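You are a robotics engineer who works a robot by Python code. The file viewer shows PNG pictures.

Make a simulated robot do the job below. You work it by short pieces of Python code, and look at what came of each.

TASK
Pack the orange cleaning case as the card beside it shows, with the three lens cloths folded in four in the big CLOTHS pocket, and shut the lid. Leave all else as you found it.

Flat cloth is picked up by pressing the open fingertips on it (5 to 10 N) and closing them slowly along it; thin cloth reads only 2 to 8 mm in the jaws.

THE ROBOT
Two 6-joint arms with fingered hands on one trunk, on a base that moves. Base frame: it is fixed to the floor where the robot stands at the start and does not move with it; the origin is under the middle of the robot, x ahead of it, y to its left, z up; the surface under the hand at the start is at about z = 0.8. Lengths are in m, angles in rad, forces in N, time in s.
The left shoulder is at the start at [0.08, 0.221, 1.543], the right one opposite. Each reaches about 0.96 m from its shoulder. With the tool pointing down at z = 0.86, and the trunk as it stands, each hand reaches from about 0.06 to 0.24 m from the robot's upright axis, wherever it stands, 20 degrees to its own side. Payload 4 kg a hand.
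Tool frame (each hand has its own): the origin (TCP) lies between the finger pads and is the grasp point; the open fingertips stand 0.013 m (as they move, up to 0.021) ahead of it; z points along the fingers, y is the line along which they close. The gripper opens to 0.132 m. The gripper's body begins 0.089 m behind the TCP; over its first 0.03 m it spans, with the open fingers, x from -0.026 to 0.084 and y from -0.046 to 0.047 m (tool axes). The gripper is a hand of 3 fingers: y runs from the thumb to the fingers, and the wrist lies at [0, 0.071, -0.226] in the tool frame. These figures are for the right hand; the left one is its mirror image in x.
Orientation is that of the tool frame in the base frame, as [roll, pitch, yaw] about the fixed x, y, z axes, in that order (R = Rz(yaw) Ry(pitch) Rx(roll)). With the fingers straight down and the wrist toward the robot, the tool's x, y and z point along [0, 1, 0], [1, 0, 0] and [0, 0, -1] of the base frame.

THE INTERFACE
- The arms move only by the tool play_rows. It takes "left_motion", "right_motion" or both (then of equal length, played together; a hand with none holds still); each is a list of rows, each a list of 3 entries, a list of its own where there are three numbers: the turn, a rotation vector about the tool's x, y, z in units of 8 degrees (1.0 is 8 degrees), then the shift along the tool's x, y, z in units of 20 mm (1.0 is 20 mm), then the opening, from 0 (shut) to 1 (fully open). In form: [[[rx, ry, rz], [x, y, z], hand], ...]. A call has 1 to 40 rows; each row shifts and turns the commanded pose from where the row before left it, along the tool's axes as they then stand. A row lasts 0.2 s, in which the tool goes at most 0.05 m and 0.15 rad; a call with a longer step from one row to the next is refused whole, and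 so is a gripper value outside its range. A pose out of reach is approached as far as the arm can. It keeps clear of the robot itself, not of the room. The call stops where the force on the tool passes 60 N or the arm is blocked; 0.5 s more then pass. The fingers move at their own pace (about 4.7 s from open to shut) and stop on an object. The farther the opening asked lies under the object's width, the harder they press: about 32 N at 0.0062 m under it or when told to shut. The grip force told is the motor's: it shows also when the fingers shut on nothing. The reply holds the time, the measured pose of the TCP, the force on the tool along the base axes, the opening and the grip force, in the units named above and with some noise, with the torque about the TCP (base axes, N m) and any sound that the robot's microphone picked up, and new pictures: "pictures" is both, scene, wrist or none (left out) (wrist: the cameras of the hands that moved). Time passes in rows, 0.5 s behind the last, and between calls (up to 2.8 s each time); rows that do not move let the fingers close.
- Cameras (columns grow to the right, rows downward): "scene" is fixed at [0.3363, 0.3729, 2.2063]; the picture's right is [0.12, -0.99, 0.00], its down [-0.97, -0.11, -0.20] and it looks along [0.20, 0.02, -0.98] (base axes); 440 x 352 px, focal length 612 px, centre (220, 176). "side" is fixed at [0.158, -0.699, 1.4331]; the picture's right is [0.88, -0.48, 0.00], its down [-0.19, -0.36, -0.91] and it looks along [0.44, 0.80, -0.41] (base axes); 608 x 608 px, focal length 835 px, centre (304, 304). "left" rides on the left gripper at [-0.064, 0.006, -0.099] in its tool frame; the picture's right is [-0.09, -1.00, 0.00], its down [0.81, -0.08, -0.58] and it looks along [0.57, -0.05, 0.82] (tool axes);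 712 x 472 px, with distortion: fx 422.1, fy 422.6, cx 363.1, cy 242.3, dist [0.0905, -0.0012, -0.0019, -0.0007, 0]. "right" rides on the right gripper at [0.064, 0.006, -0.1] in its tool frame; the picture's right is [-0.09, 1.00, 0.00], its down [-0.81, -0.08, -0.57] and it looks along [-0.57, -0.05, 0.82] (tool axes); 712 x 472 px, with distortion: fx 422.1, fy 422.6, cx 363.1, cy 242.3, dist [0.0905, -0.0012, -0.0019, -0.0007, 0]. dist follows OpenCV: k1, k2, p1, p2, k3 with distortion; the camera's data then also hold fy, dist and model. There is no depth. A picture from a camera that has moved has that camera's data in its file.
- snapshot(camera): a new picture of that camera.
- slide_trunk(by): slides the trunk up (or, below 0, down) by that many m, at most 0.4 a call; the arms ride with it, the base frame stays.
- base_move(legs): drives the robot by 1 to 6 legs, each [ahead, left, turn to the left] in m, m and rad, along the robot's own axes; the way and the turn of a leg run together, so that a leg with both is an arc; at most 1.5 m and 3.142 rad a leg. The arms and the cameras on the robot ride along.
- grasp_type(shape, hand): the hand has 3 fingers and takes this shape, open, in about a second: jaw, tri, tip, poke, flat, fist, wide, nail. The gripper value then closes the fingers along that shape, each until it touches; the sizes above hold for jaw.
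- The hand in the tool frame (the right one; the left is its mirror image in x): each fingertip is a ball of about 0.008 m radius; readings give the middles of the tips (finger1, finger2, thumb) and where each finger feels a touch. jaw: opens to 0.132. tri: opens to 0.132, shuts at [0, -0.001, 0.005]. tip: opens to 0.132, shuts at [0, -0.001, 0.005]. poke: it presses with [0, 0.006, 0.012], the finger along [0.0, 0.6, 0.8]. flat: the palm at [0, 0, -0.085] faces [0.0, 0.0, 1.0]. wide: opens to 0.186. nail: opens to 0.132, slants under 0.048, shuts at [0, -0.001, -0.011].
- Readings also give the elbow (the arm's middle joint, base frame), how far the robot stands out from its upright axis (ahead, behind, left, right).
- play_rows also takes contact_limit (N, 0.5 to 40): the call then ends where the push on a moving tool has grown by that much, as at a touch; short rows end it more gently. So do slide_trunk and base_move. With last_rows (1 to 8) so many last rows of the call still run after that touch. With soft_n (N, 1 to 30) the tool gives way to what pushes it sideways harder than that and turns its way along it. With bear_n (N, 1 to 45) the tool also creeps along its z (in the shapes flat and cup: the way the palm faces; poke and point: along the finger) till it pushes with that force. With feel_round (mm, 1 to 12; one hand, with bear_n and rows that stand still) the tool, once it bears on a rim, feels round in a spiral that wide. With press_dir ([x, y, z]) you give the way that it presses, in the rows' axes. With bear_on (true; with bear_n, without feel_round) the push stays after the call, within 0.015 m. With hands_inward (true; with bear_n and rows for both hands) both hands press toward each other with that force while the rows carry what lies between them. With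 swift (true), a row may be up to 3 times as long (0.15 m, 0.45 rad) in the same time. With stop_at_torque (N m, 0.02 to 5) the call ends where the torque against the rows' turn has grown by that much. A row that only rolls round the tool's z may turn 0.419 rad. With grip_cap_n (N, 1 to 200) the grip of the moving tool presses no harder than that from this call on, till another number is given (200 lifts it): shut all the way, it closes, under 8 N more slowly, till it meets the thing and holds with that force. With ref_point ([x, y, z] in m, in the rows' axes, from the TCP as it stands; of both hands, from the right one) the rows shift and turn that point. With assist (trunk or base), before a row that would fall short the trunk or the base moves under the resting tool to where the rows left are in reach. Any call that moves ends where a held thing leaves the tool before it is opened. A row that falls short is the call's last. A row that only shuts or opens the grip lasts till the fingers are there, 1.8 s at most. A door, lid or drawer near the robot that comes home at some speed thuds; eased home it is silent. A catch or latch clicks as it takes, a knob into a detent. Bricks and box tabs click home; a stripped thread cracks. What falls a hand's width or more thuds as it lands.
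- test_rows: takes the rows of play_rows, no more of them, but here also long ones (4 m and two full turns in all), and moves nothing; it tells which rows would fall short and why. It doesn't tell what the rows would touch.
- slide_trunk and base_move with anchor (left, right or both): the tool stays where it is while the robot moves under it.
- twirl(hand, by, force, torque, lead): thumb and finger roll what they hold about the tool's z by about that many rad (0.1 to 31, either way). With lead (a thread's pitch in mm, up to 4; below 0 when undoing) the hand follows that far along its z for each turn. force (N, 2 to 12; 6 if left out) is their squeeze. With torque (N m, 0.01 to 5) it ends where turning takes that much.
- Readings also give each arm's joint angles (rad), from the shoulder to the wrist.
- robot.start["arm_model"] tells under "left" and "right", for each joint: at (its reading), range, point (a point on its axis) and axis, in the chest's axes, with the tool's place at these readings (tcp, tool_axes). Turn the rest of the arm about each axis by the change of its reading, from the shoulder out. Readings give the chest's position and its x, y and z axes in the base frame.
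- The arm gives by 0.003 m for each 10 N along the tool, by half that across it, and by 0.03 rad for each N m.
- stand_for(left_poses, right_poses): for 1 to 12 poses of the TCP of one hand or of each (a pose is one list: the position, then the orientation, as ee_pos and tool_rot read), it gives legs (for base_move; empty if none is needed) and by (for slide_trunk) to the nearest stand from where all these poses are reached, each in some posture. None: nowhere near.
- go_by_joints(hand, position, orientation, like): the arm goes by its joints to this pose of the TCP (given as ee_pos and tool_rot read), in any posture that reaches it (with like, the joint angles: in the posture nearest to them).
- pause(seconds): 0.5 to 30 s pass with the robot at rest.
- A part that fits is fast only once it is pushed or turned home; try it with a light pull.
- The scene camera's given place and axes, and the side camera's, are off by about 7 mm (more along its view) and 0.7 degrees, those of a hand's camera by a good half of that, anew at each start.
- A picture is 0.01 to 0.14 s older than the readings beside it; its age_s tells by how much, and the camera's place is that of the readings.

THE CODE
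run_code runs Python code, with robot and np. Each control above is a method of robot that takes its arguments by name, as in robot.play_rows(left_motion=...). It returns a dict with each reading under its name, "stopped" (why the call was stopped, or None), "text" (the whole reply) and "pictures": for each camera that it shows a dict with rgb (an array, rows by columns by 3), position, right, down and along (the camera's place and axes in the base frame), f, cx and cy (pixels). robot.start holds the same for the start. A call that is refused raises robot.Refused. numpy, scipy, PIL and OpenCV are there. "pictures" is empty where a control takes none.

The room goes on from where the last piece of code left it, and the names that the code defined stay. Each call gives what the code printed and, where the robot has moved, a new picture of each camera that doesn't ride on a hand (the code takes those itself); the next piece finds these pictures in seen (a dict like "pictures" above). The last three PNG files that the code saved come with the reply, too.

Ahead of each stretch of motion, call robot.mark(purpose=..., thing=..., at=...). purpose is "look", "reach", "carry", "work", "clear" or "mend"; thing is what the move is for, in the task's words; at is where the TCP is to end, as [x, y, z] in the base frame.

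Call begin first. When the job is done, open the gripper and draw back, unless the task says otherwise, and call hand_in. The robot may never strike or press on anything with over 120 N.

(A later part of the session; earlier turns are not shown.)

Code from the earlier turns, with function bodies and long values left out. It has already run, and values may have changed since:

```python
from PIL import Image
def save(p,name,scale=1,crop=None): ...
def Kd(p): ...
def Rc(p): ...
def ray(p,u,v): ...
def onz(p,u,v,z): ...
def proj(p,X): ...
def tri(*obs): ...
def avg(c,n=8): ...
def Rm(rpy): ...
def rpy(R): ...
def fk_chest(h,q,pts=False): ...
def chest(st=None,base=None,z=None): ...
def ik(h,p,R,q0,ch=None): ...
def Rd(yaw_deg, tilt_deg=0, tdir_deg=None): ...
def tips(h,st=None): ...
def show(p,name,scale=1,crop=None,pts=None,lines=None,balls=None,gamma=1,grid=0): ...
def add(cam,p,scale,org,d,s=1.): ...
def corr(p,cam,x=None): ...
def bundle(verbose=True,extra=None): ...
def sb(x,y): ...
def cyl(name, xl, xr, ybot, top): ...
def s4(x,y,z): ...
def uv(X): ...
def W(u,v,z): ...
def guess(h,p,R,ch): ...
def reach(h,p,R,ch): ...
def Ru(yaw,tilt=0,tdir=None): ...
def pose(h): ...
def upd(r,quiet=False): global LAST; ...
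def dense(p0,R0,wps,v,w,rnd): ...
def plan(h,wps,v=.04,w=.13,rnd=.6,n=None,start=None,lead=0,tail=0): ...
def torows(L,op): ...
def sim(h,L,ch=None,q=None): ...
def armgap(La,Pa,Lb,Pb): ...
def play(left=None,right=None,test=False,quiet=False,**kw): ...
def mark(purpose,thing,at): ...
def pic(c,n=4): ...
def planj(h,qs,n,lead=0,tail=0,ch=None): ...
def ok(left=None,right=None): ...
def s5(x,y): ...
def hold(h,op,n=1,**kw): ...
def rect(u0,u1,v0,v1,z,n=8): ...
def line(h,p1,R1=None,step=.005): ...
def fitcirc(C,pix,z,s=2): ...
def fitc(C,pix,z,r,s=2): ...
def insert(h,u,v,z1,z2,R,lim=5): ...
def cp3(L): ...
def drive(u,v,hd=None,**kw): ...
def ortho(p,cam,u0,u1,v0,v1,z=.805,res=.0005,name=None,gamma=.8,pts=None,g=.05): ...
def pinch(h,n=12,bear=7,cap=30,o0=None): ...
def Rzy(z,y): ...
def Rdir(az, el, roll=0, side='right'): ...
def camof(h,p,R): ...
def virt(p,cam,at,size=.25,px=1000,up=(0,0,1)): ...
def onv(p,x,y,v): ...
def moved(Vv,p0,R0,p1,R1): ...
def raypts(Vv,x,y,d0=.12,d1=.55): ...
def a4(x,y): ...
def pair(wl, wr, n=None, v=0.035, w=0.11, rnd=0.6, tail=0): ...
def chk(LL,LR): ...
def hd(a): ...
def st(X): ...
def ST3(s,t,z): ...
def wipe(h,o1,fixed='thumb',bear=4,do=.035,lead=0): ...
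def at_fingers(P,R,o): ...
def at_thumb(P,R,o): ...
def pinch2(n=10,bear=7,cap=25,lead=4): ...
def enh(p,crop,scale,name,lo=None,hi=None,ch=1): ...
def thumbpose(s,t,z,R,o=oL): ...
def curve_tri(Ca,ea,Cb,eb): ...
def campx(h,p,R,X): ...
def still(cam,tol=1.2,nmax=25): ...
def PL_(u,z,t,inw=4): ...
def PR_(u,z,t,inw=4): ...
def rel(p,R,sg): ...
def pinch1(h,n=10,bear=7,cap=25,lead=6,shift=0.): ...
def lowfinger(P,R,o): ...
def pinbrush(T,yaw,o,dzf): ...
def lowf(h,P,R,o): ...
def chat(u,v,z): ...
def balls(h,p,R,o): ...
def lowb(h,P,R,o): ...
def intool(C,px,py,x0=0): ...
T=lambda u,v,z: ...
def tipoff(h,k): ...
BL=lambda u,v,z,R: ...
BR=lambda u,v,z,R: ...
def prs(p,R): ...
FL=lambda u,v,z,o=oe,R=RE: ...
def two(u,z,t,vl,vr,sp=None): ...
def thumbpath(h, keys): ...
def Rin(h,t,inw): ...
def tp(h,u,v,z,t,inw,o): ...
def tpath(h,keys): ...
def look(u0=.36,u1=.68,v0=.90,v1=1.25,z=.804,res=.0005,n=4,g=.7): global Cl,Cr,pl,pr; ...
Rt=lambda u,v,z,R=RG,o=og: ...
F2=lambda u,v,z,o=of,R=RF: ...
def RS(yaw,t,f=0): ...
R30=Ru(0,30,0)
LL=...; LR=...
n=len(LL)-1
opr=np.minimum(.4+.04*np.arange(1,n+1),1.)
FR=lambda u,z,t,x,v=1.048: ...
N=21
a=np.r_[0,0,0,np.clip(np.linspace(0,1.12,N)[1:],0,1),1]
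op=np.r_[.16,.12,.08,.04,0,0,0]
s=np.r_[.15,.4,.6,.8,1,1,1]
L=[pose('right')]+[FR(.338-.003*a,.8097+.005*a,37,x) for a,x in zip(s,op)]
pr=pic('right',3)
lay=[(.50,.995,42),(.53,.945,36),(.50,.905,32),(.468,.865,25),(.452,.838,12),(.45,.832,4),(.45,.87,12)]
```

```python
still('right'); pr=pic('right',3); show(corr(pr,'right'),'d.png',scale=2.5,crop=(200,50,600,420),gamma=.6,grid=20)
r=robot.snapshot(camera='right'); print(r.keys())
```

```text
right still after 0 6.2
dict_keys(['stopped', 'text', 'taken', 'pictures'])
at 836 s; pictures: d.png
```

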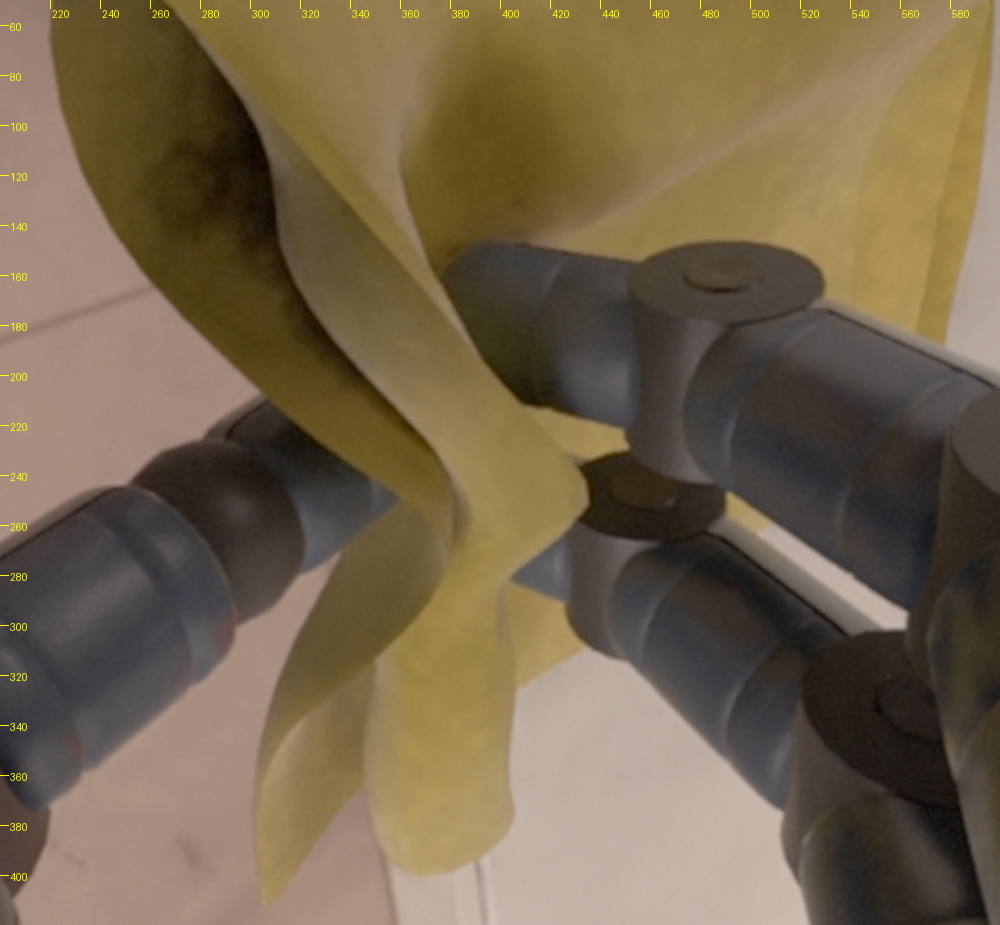

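```python
mark('carry','yellow lens cloth',W(.45,.612,.832))
upd(robot.slide_trunk(by=.035),True)
L=plan('right',[(W(.355,1.04,.90),Ru(0,38,0),.02),(W(.41,.99,.97),Ru(0,41,0)),(W(.44,.93,1.0),Ru(0,43,0))],v=.028,w=.08); chk([pose('left')]*len(L),L)
assert ok(right=L); r=play(right=L)
assert not r['stopped']
still('right'); pr0=pic('right',3); pl0=pic('left',3)
show(corr(pr0,'right'),'a.png',scale=1.4,gamma=.7,grid=50); show(corr(pl0,'left'),'b.png',scale=1.4,gamma=.7,grid=50)
```

```text
left rows 12 maxerr 0.0000 minmargin 0.15 at 0 min elbow 1.46 q [ 0.46 -0.16  0.    1.46  1.14 -1.86 -0.13]
right rows 12 maxerr 0.0000 minmargin 0.30 at 12 min elbow 1.56 q [-0.33 -0.25  0.    2.01 -0.02 -1.7   0.33]
armgap 0.202 tcp dist 0.202..0.287
t 839.5 stopped: None
  left xyz [0.1279 1.2824 0.965 ] uv [0.4301 1.2149 0.965 ] yaw 45.2 z [ 0.784 -0.469 -0.407] F [-0.7, -0.3, -1.6] w 0.0395 g 0.0
  right xyz [0.2051 1.0083 0.9998] uv [0.4397 0.9303 0.9998] yaw -0.2 z [ 0.657  0.168 -0.735] F [0.0, -0.4, -0.8] w 0.0053 g 24.9
  | right joints allow a turn about the tool's z of: [2.443, -3.491]
right still after 3 5.0
at 840 s; pictures: scene, side, a.png, b.png
```

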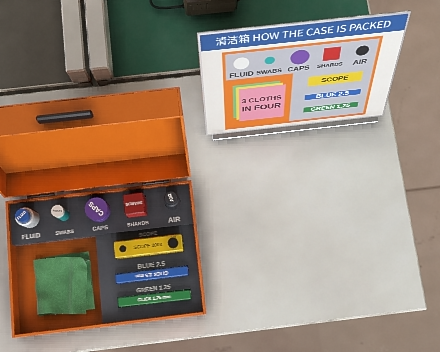

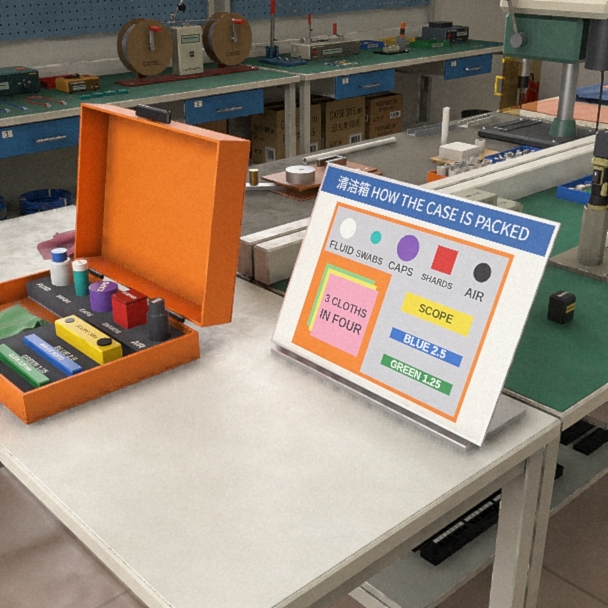

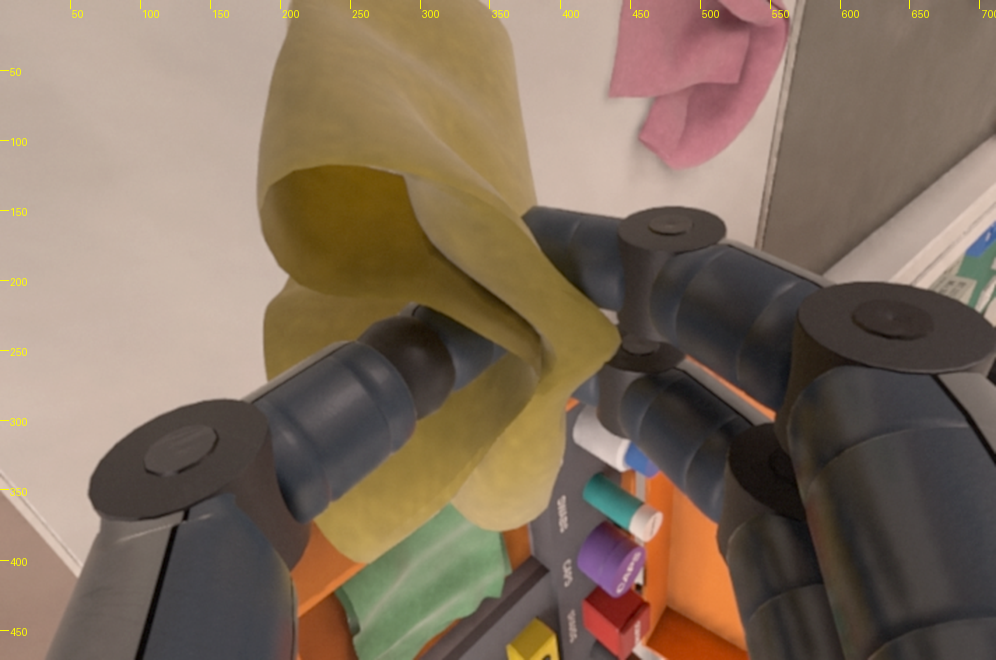

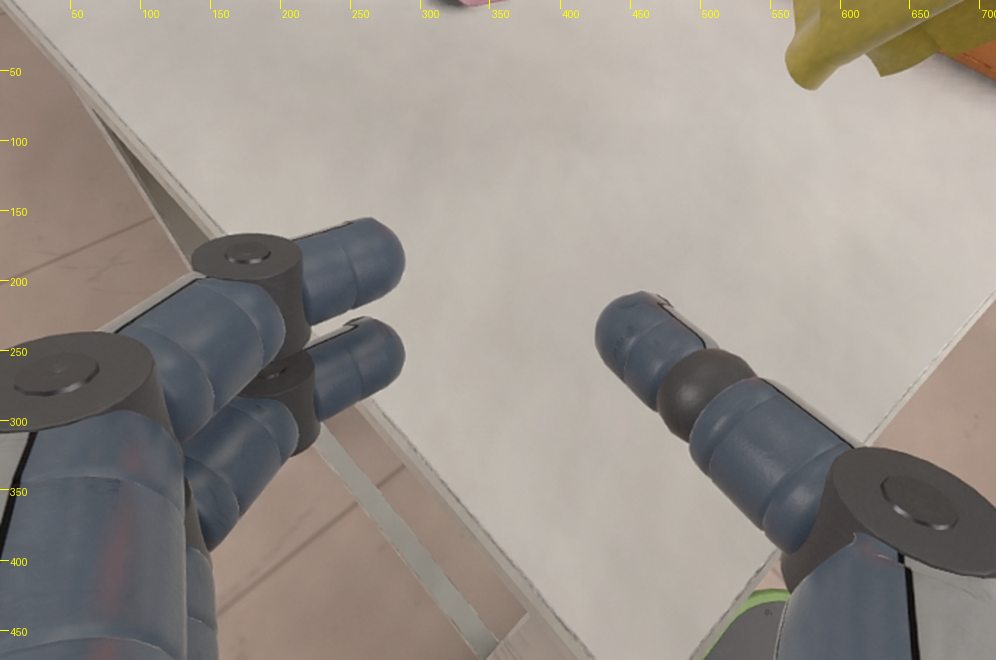

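```python
r=drive(0.04,0.90)
assert not r['stopped']
L=plan('right',[(W(.50,.66,1.0),Ru(0,42,0)),(W(.51,.612,.985),Ru(0,40,0),.02)],v=.028,w=.08)
assert ok(right=L); r=play(right=L)
still('right'); ps=pic('scene',4); pd_=pic('side',4); pr=pic('right',3); Cr=corr(pr,'right'); Cs=corr(ps,'scene'); Cd=corr(pd_,'side')
box=[W(u,v,.815) for u,v in [(.385,.524),(.581,.524),(.581,.707),(.385,.707),(.385,.524)]]
show(Cs,'a.png',scale=5,crop=(0,170,200,352),gamma=.8,grid=20,lines=[np.array(box)]); show(Cd,'b.png',scale=4,crop=(0,130,240,400),gamma=.8,grid=20); show(Cr,'c.png',scale=1.4,gamma=.7,grid=50)
```

```text
t 842.1 stopped: None
  left xyz [0.2101 1.1385 0.9651] uv [0.4756 1.0555 0.9651] yaw 45.1 z [ 0.783 -0.472 -0.405] F [-0.2, -0.1, -1.1] w 0.0395 g 0.0
  right xyz [0.2878 0.8642 1.    ] uv [0.4856 0.7706 1.    ] yaw -0.0 z [ 0.663  0.168 -0.729] F [-0.5, -0.4, -1.4] w 0.0053 g 24.8
base [0.0359 0.8949 0.    ] 0.23746598070516847
t 844.3 stopped: None
  left xyz [0.2105 1.1377 0.9652] uv [0.4758 1.0546 0.9652] yaw 45.2 z [ 0.784 -0.469 -0.407] F [-0.4, -0.2, -1.0] w 0.0395 g 0.0
  right xyz [0.3497 0.7149 0.9845] uv [0.5101 0.6108 0.9845] yaw -0.2 z [ 0.624  0.155 -0.766] F [-1.5, -0.4, -0.9] w 0.0053 g 25.4
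  | right joints allow a turn about the tool's z of: [3.316, -2.618]
right still after 3 5.1
at 845 s; pictures: scene, side, a.png, b.png, c.png
```

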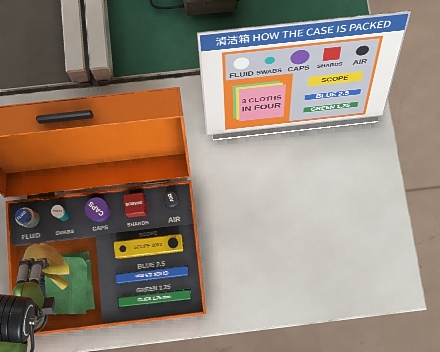

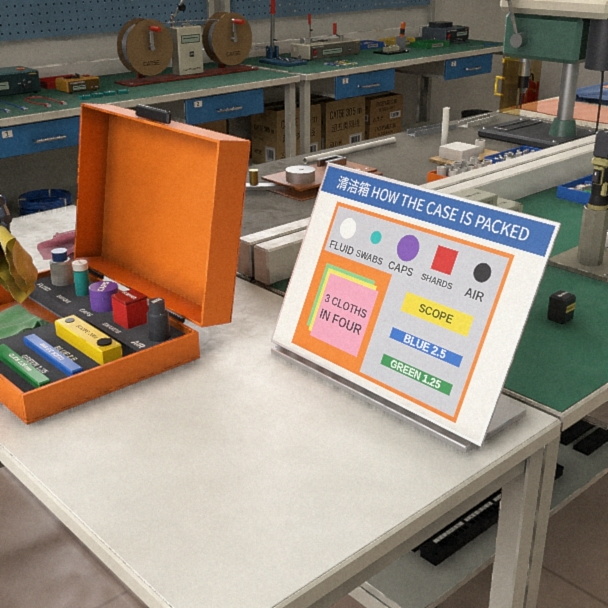

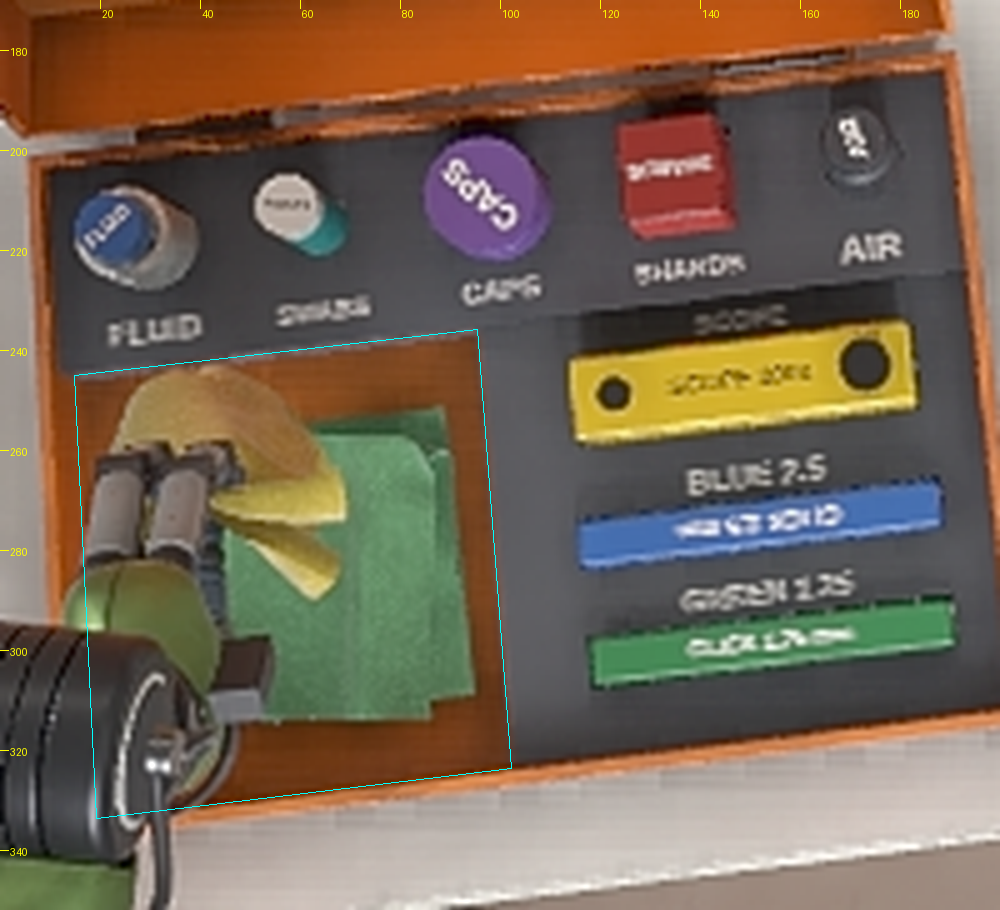

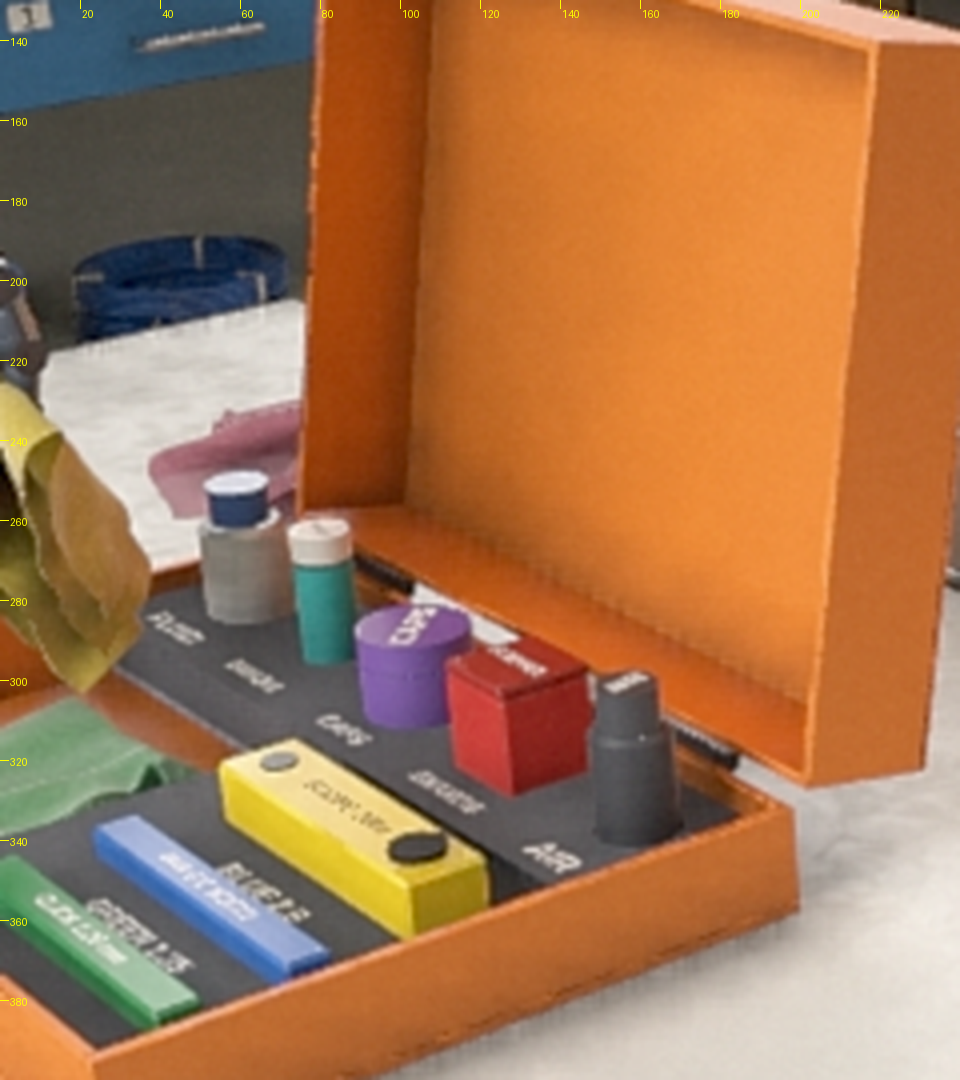

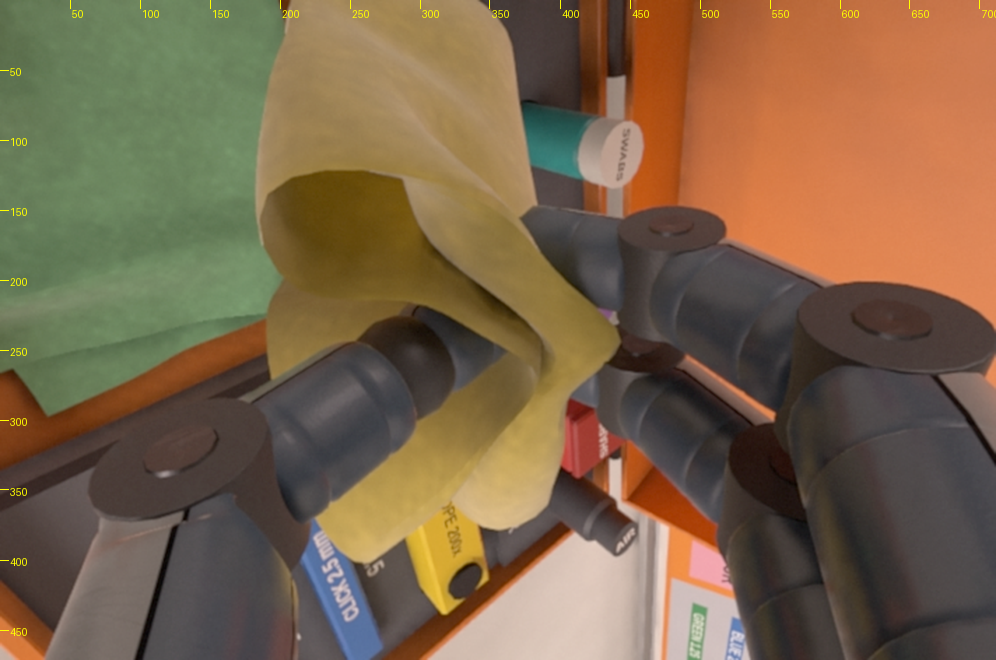

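```python
for nm,a,b in [('far',(37,273),(42,243)),('low',(20,302),(69,268)),('low2',(20,302),(62,252)),('r',(34,289),(58,248))]:
    X,e=tri((Cd,*a),(Cs,*b)); print(nm,uv(X),e)
# points of the side view placed in given v planes
for a in [(20,302),(35,288),(37,273),(25,292),(8,292)]:
    o_,w_=ray(Cd,*a); ou=uv(o_); wu=uv(o_+w_)-ou
    print(a,[ (ou+wu*(v-ou[1])/wu[1]).round(3) for v in (.56,.60,.65)])
show(Cd,'b.png',scale=8,crop=(0,200,100,340),gamma=.7,grid=10)
```

```text
far [0.5697 0.6276 0.8868] [0.0005, 0.0005]
low [0.5114 0.5786 0.8637] [0.0006, 0.0006]
low2 [0.5354 0.5993 0.8524] [0.0152, 0.0152]
r [0.5528 0.5997 0.87  ] [0.0049, 0.0049]
(20, 302) [array([0.503, 0.56 , 0.872]), array([0.519, 0.6  , 0.854]), array([0.539, 0.65 , 0.832])]
(35, 288) [array([0.533, 0.56 , 0.889]), array([0.55 , 0.6  , 0.872]), array([0.571, 0.65 , 0.851])]
(37, 273) [array([0.54 , 0.56 , 0.914]), array([0.557, 0.6  , 0.898]), array([0.579, 0.65 , 0.878])]
(25, 292) [array([0.514, 0.56 , 0.887]), array([0.531, 0.6  , 0.87 ]), array([0.551, 0.65 , 0.848])]
(8, 292) [array([0.486, 0.56 , 0.895]), array([0.501, 0.6  , 0.878]), array([0.521, 0.65 , 0.857])]
at 845 s; pictures: b.png
```

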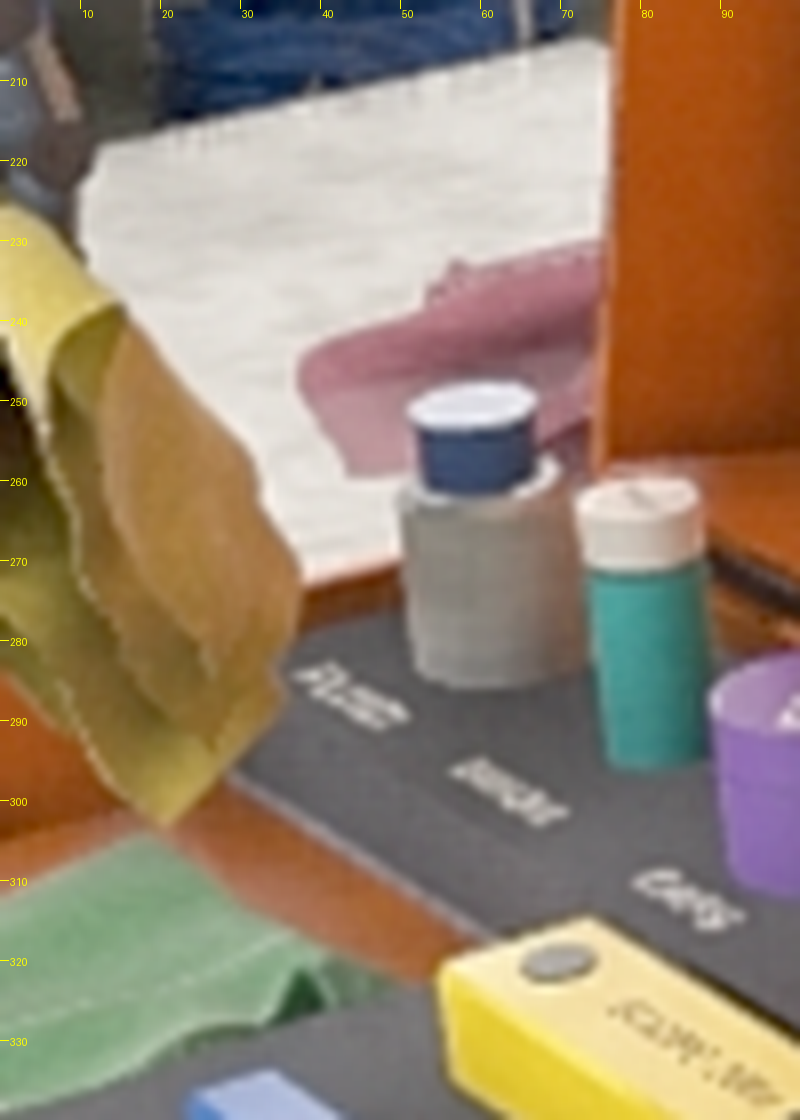

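```python
L=plan('right',[(W(.550,.598,.962),Ru(0,43,0),.018),(W(.551,.597,.936),Ru(0,44,0),.012),(W(.520,.602,.904),Ru(0,42,0),.014),(W(.482,.607,.873),Ru(0,35,0),.014),(W(.458,.610,.850),Ru(0,24,0),.012)],w=.07,rnd=.5)
assert ok(right=L); r=play(right=L)
def lookp():
    global ps,pd_,pr,Cr,Cs,Cd
    still('right'); ps=pic('scene',4); pd_=pic('side',4); pr=pic('right',3); Cr=corr(pr,'right'); Cs=corr(ps,'scene'); Cd=corr(pd_,'side')
    show(Cs,'a.png',scale=7,crop=(0,220,130,352),gamma=.8,grid=20,lines=[np.array(box)]); show(Cd,'b.png',scale=7,crop=(0,230,130,370),gamma=.7,grid=20); show(Cr,'c.png',scale=1.4,gamma=.7,grid=50)
lookp()
```

```text
t 848.4 stopped: None
  left xyz [0.2105 1.1377 0.9652] uv [0.4758 1.0546 0.9652] yaw 45.2 z [ 0.784 -0.469 -0.407] F [-0.3, -0.1, -0.8] w 0.0395 g 0.0
  right xyz [0.2995 0.7016 0.8497] uv [0.4582 0.6099 0.8497] yaw 0.1 z [ 0.392  0.097 -0.915] F [0.3, -0.8, -0.1] w 0.0052 g 24.6
  | right joints allow a turn about the tool's z of: [3.316, -2.618]
right still after 3 4.1
at 849 s; pictures: scene, side, a.png, b.png, c.png
```

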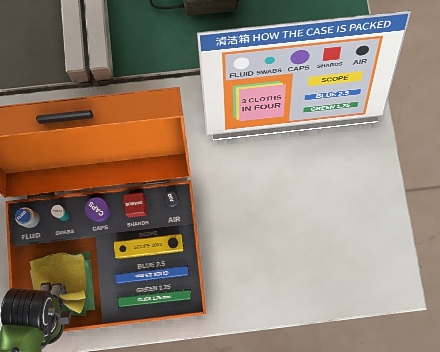

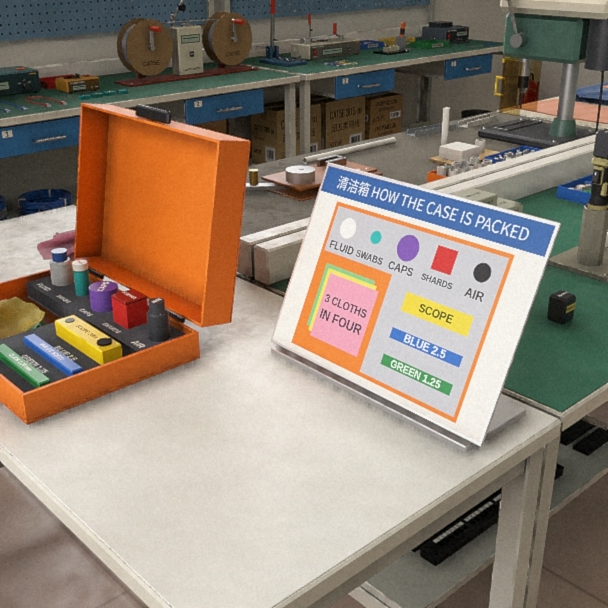

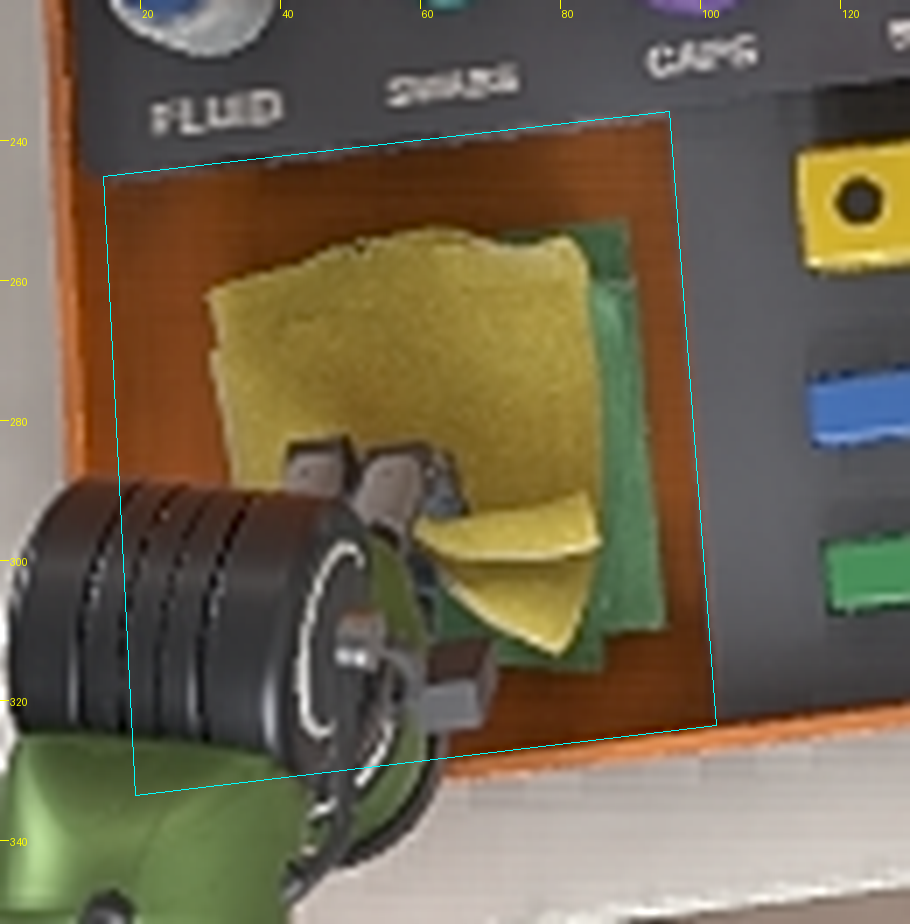

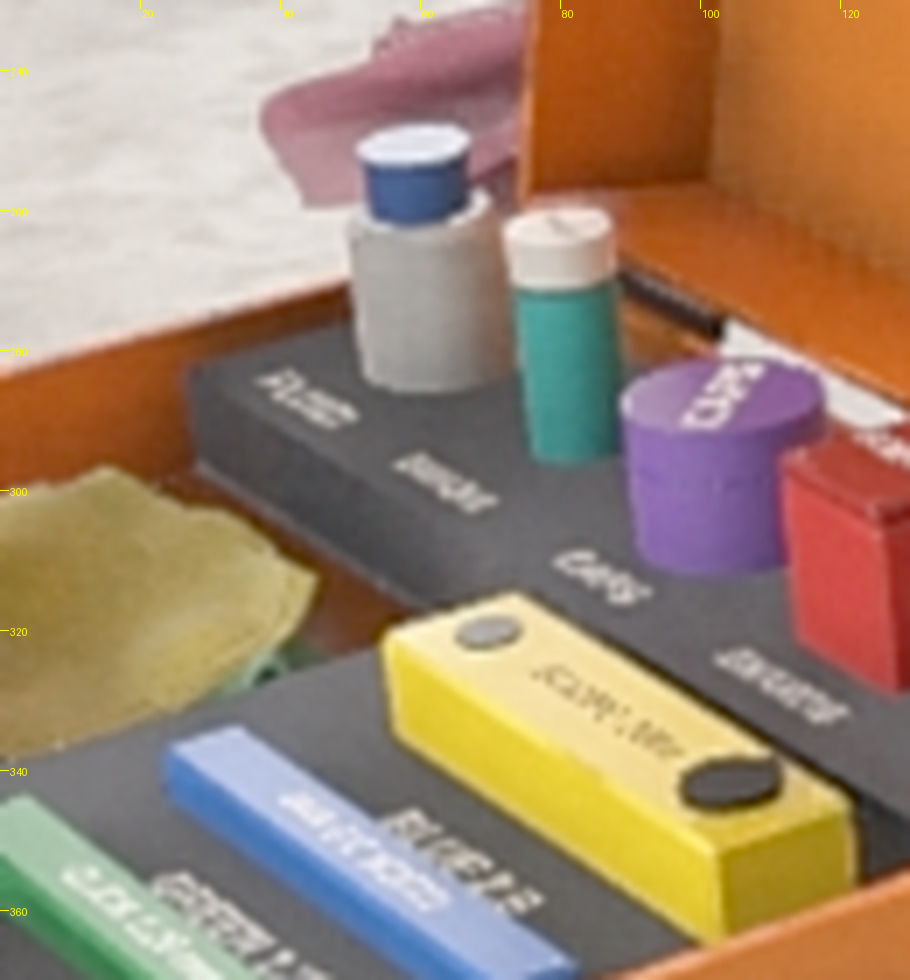

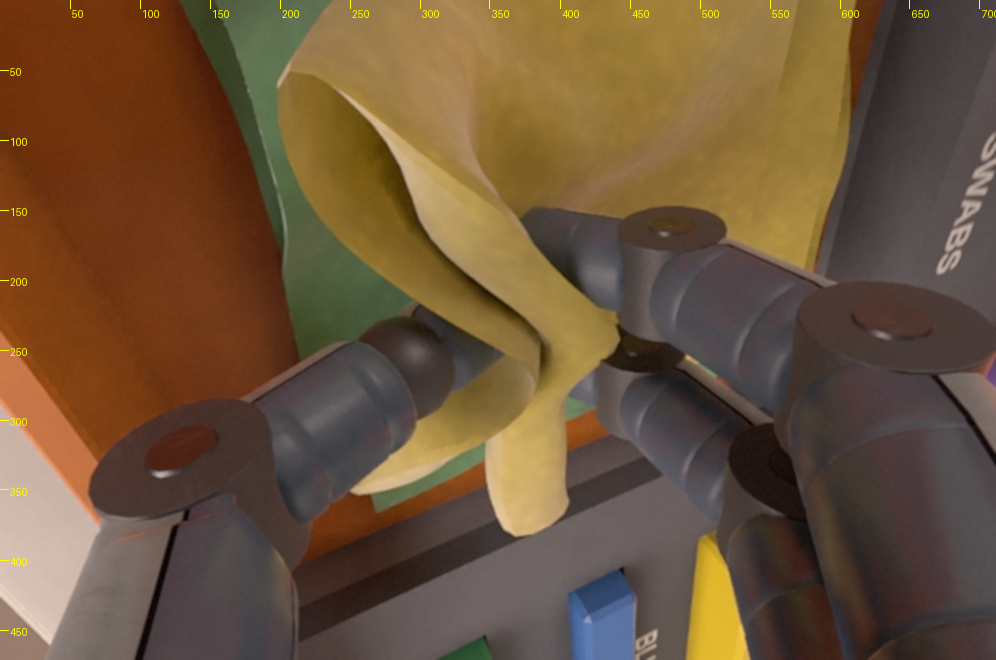

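```python
keys=[(0,.467,.849,24,0),(2,.457,.842,17,0),(4,.449,.8335,10,0),(6,.448,.8335,8,.08),(9,.448,.837,6,.20),(11,.448,.848,7,.24),(13,.450,.875,13,.26),(16,.46,.93,28,.28)]
K=np.array(keys,float); rows=np.arange(1,17); X=np.stack([np.interp(rows,K[:,0],K[:,k]) for k in range(1,5)],1)
L=[pose('right')]+[FR(u,z,t,x,.609) for u,z,t,x in X]; op=X[:,3]
for i in (4,6,9,11): p,R=L[i]; x=op[i-1]; print(uv(p+R@[0,-.009-x*.066,.004]).round(3),uv(p+R@[0,-.022-x*.052,-.014]).round(3),uv(p+R@[0,-.042-x*.031,-.045]).round(3))
chk([pose('left')]*len(L),L)
if ok(right=(L,op)):
    mark('clear','yellow lens cloth',L[-1][0])
    r=play(right=(L,op)); lookp()
    ortho(pr,'right',.37,.62,.50,.73,z=.822,res=.0003,name='b.png',gamma=.7,g=.05)
```

```text
[0.432 0.609 0.832] [0.416 0.609 0.847] [0.391 0.609 0.874]
[0.421 0.609 0.831] [0.406 0.609 0.847] [0.384 0.609 0.875]
[0.405 0.609 0.833] [0.393 0.609 0.85 ] [0.374 0.609 0.879]
[0.4   0.609 0.843] [0.388 0.609 0.86 ] [0.369 0.609 0.889]
left rows 16 maxerr 0.0000 minmargin 0.15 at 0 min elbow 1.46 q [ 0.46 -0.16  0.    1.46  1.14 -1.86 -0.12]
right rows 16 maxerr 0.0000 minmargin 0.06 at 11 min elbow 1.33 q [ 0.24 -0.26  0.    1.84 -0.05 -1.79 -0.24]
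armgap 0.419 tcp dist 0.450..0.466
t 852.4 stopped: None
  left xyz [0.2107 1.1378 0.9651] uv [0.476  1.0547 0.9651] yaw 45.2 z [ 0.784 -0.469 -0.407] F [-0.1, -0.2, -1.0] w 0.0395 g 0.0
  right xyz [0.2759 0.6949 0.9226] uv [0.4337 0.609  0.9226] yaw 0.2 z [ 0.461  0.109 -0.881] F [-0.6, -0.7, -1.6] w 0.0379 g 0.0
  | right joints allow a turn about the tool's z of: [2.443, -2.618]
right still after 0 4.2
at 852 s; pictures: scene, side, a.png, c.png, b.png
```

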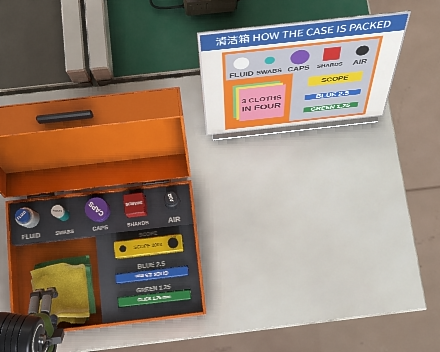

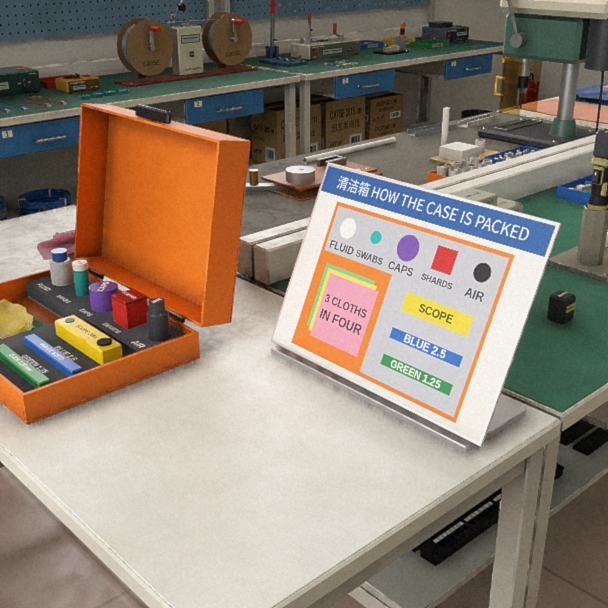

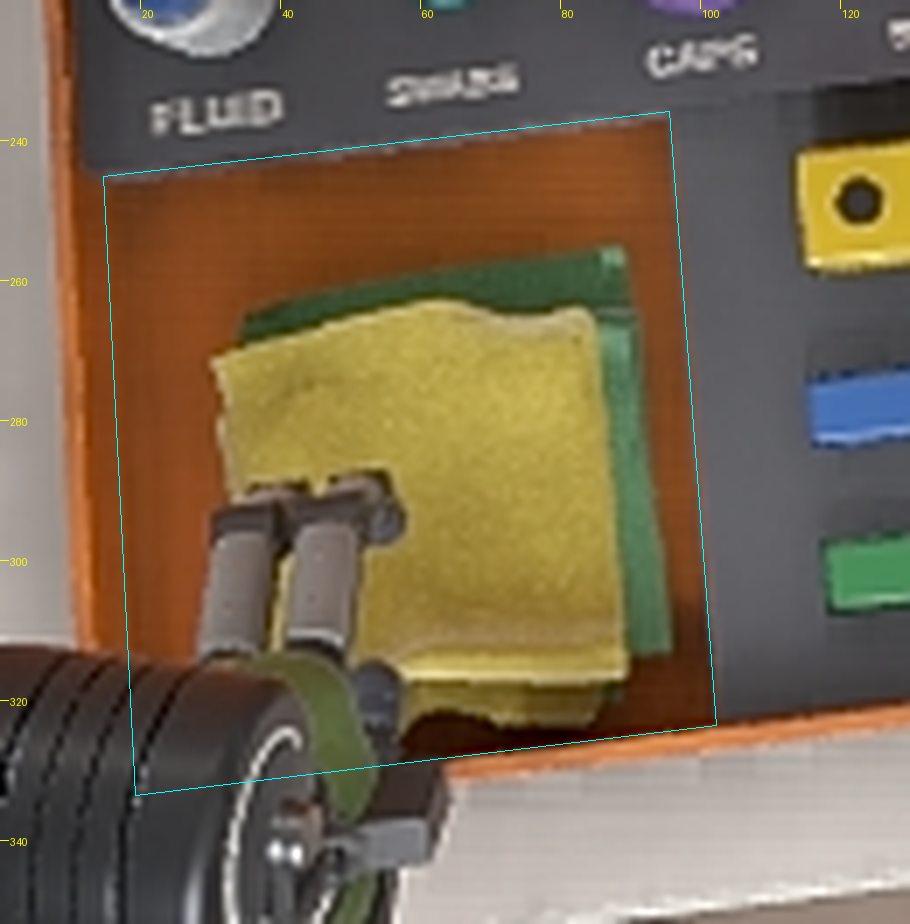

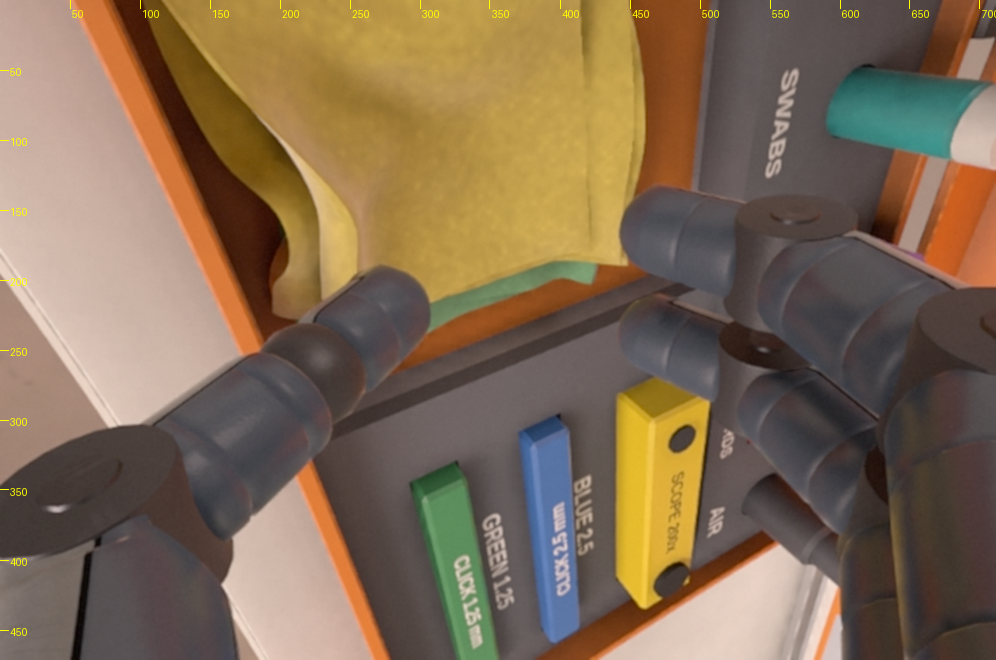

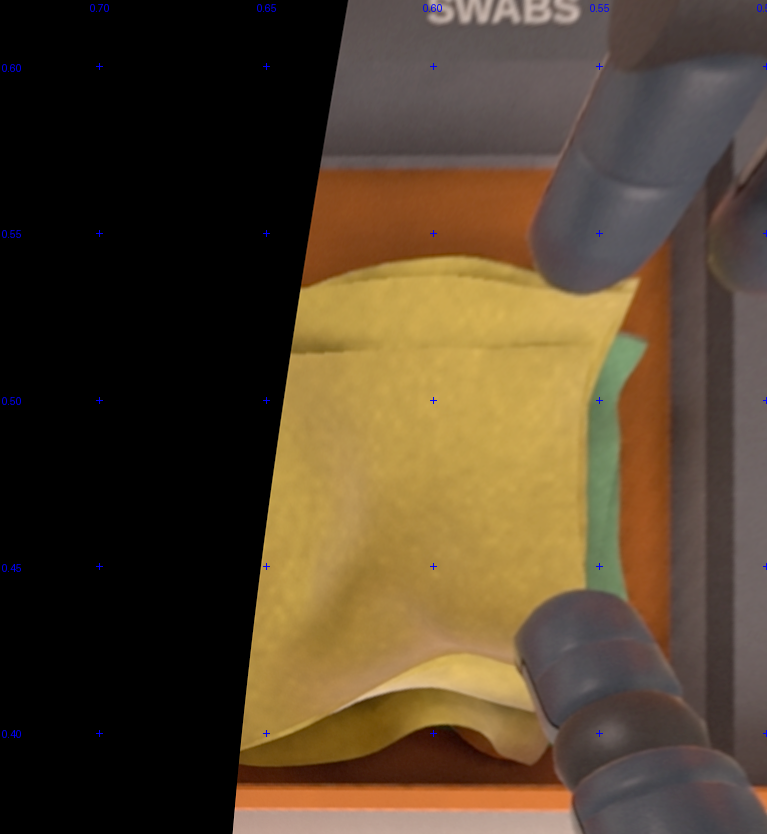

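```python
for cz in (1.40,1.37):
  ch=chat(.036,.895,cz)
  print(cz,[float(round(reach('left',W(*p),R,ch)[1],2)) for p,R in [((.66,1.0,.96),Ru(65,65,-25)),((.66,1.0,.94),Ru(70,62,-20)),((.66,1.0,.93),Ru(65,60,-25)),((.66,1.0,.94),Ru(75,65,-15))]],
     [float(round(reach('right',W(*p),R,ch)[1],2)) for p,R in [((.64,.82,.96),Ru(-65,65,25)),((.64,.82,.94),Ru(-70,62,20)),((.64,.82,.93),Ru(-75,62,15))]])
print(chest()[0])
```

```text
1.4 [0.65, 0.75, 0.64, 0.82] [0.72, 0.78, 0.78]
1.37 [0.62, 0.71, 0.6, 0.74] [0.68, 0.7, 0.7]
[-0.1767  0.8809  1.5606]
at 852 s; pictures: none, as the robot has not moved
```

```python
RLp=Ru(70,64,-20); RRp=Ru(-70,64,20)
LL,LR=pair([(W(.55,1.04,1.04),Ru(58,65,-32)),(W(.66,1.005,1.125),RLp)],[(W(.49,.745,1.04),Ru(-35,48,10)),(W(.635,.815,1.125),RRp)],v=.04,w=.12); chk(LL,LR)
n=len(LL)-1; opl=np.minimum(.3+.02*np.arange(1,n+1),.45); opr=np.minimum(.28+.02*np.arange(1,n+1),.45)
if ok(left=(LL,opl),right=(LR,opr)):
    mark('reach','pink lens cloth',W(.66,1.005,.945))
    r=play(left=(LL,opl),right=(LR,opr))
    plH=pic('left',6); prH=pic('right',6); ClH=corr(plH,'left'); CrH=corr(prH,'right')
    upd(robot.slide_trunk(by=-.18)); print(chest()[0])
    pl=pic('left',8); pr=pic('right',8); Cl=corr(pl,'left'); Cr=corr(pr,'right')
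    show(Cl,'a.png',scale=1.6,gamma=.8,grid=50); show(Cr,'b.png',scale=1.6,gamma=.8,grid=50)
    a=show(ClH,None,scale=1.1,gamma=.8); b=show(CrH,None,scale=1.1,gamma=.8); im=Image.new('RGB',(a.width*2,a.height)); im.paste(a,(0,0)); im.paste(b,(a.width,0)); im.save('c.png')
```

```text
left rows 15 maxerr 0.0000 minmargin 0.15 at 0 min elbow 1.46 q [ 0.06  0.    0.    1.79  1.13 -1.27  0.66]
right rows 15 maxerr 0.0000 minmargin 0.21 at 3 min elbow 1.84 q [-0.01 -0.07  0.    1.86  1.1  -1.22  0.7 ]
armgap 0.192 tcp dist 0.192..0.450
t 855.9 stopped: None
  left xyz [0.401  1.1333 1.1251] uv [0.6598 1.0049 1.1251] yaw 69.9 z [ 0.894 -0.097 -0.437] F [-0.6, -0.4, -0.8] w 0.0585 g 0.0
  right xyz [0.4232 0.9425 1.1246] uv [0.6358 0.8143 1.1246] yaw -70.1 z [ 0.745  0.501 -0.44 ] F [-0.4, -1.1, -1.1] w 0.0584 g 0.1
  | left joints allow a turn about the tool's z of: [4.014, -1.571]
  | right joints allow a turn about the tool's z of: [1.571, -4.189]
t 858.5 stopped: None
  left xyz [0.4012 1.1339 0.9459] uv [0.6601 1.0055 0.9459] yaw 69.9 z [ 0.895 -0.099 -0.435] F [-0.6, -0.1, -0.1] w 0.0585 g 0.0
  right xyz [0.4238 0.9425 0.9456] uv [0.6364 0.8142 0.9456] yaw -70.1 z [ 0.745  0.501 -0.44 ] F [-1.2, -0.9, -0.5] w 0.0584 g 0.1
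[-0.1757  0.8812  1.3809]
at 859 s; pictures: scene, side, a.png, b.png, c.png
```

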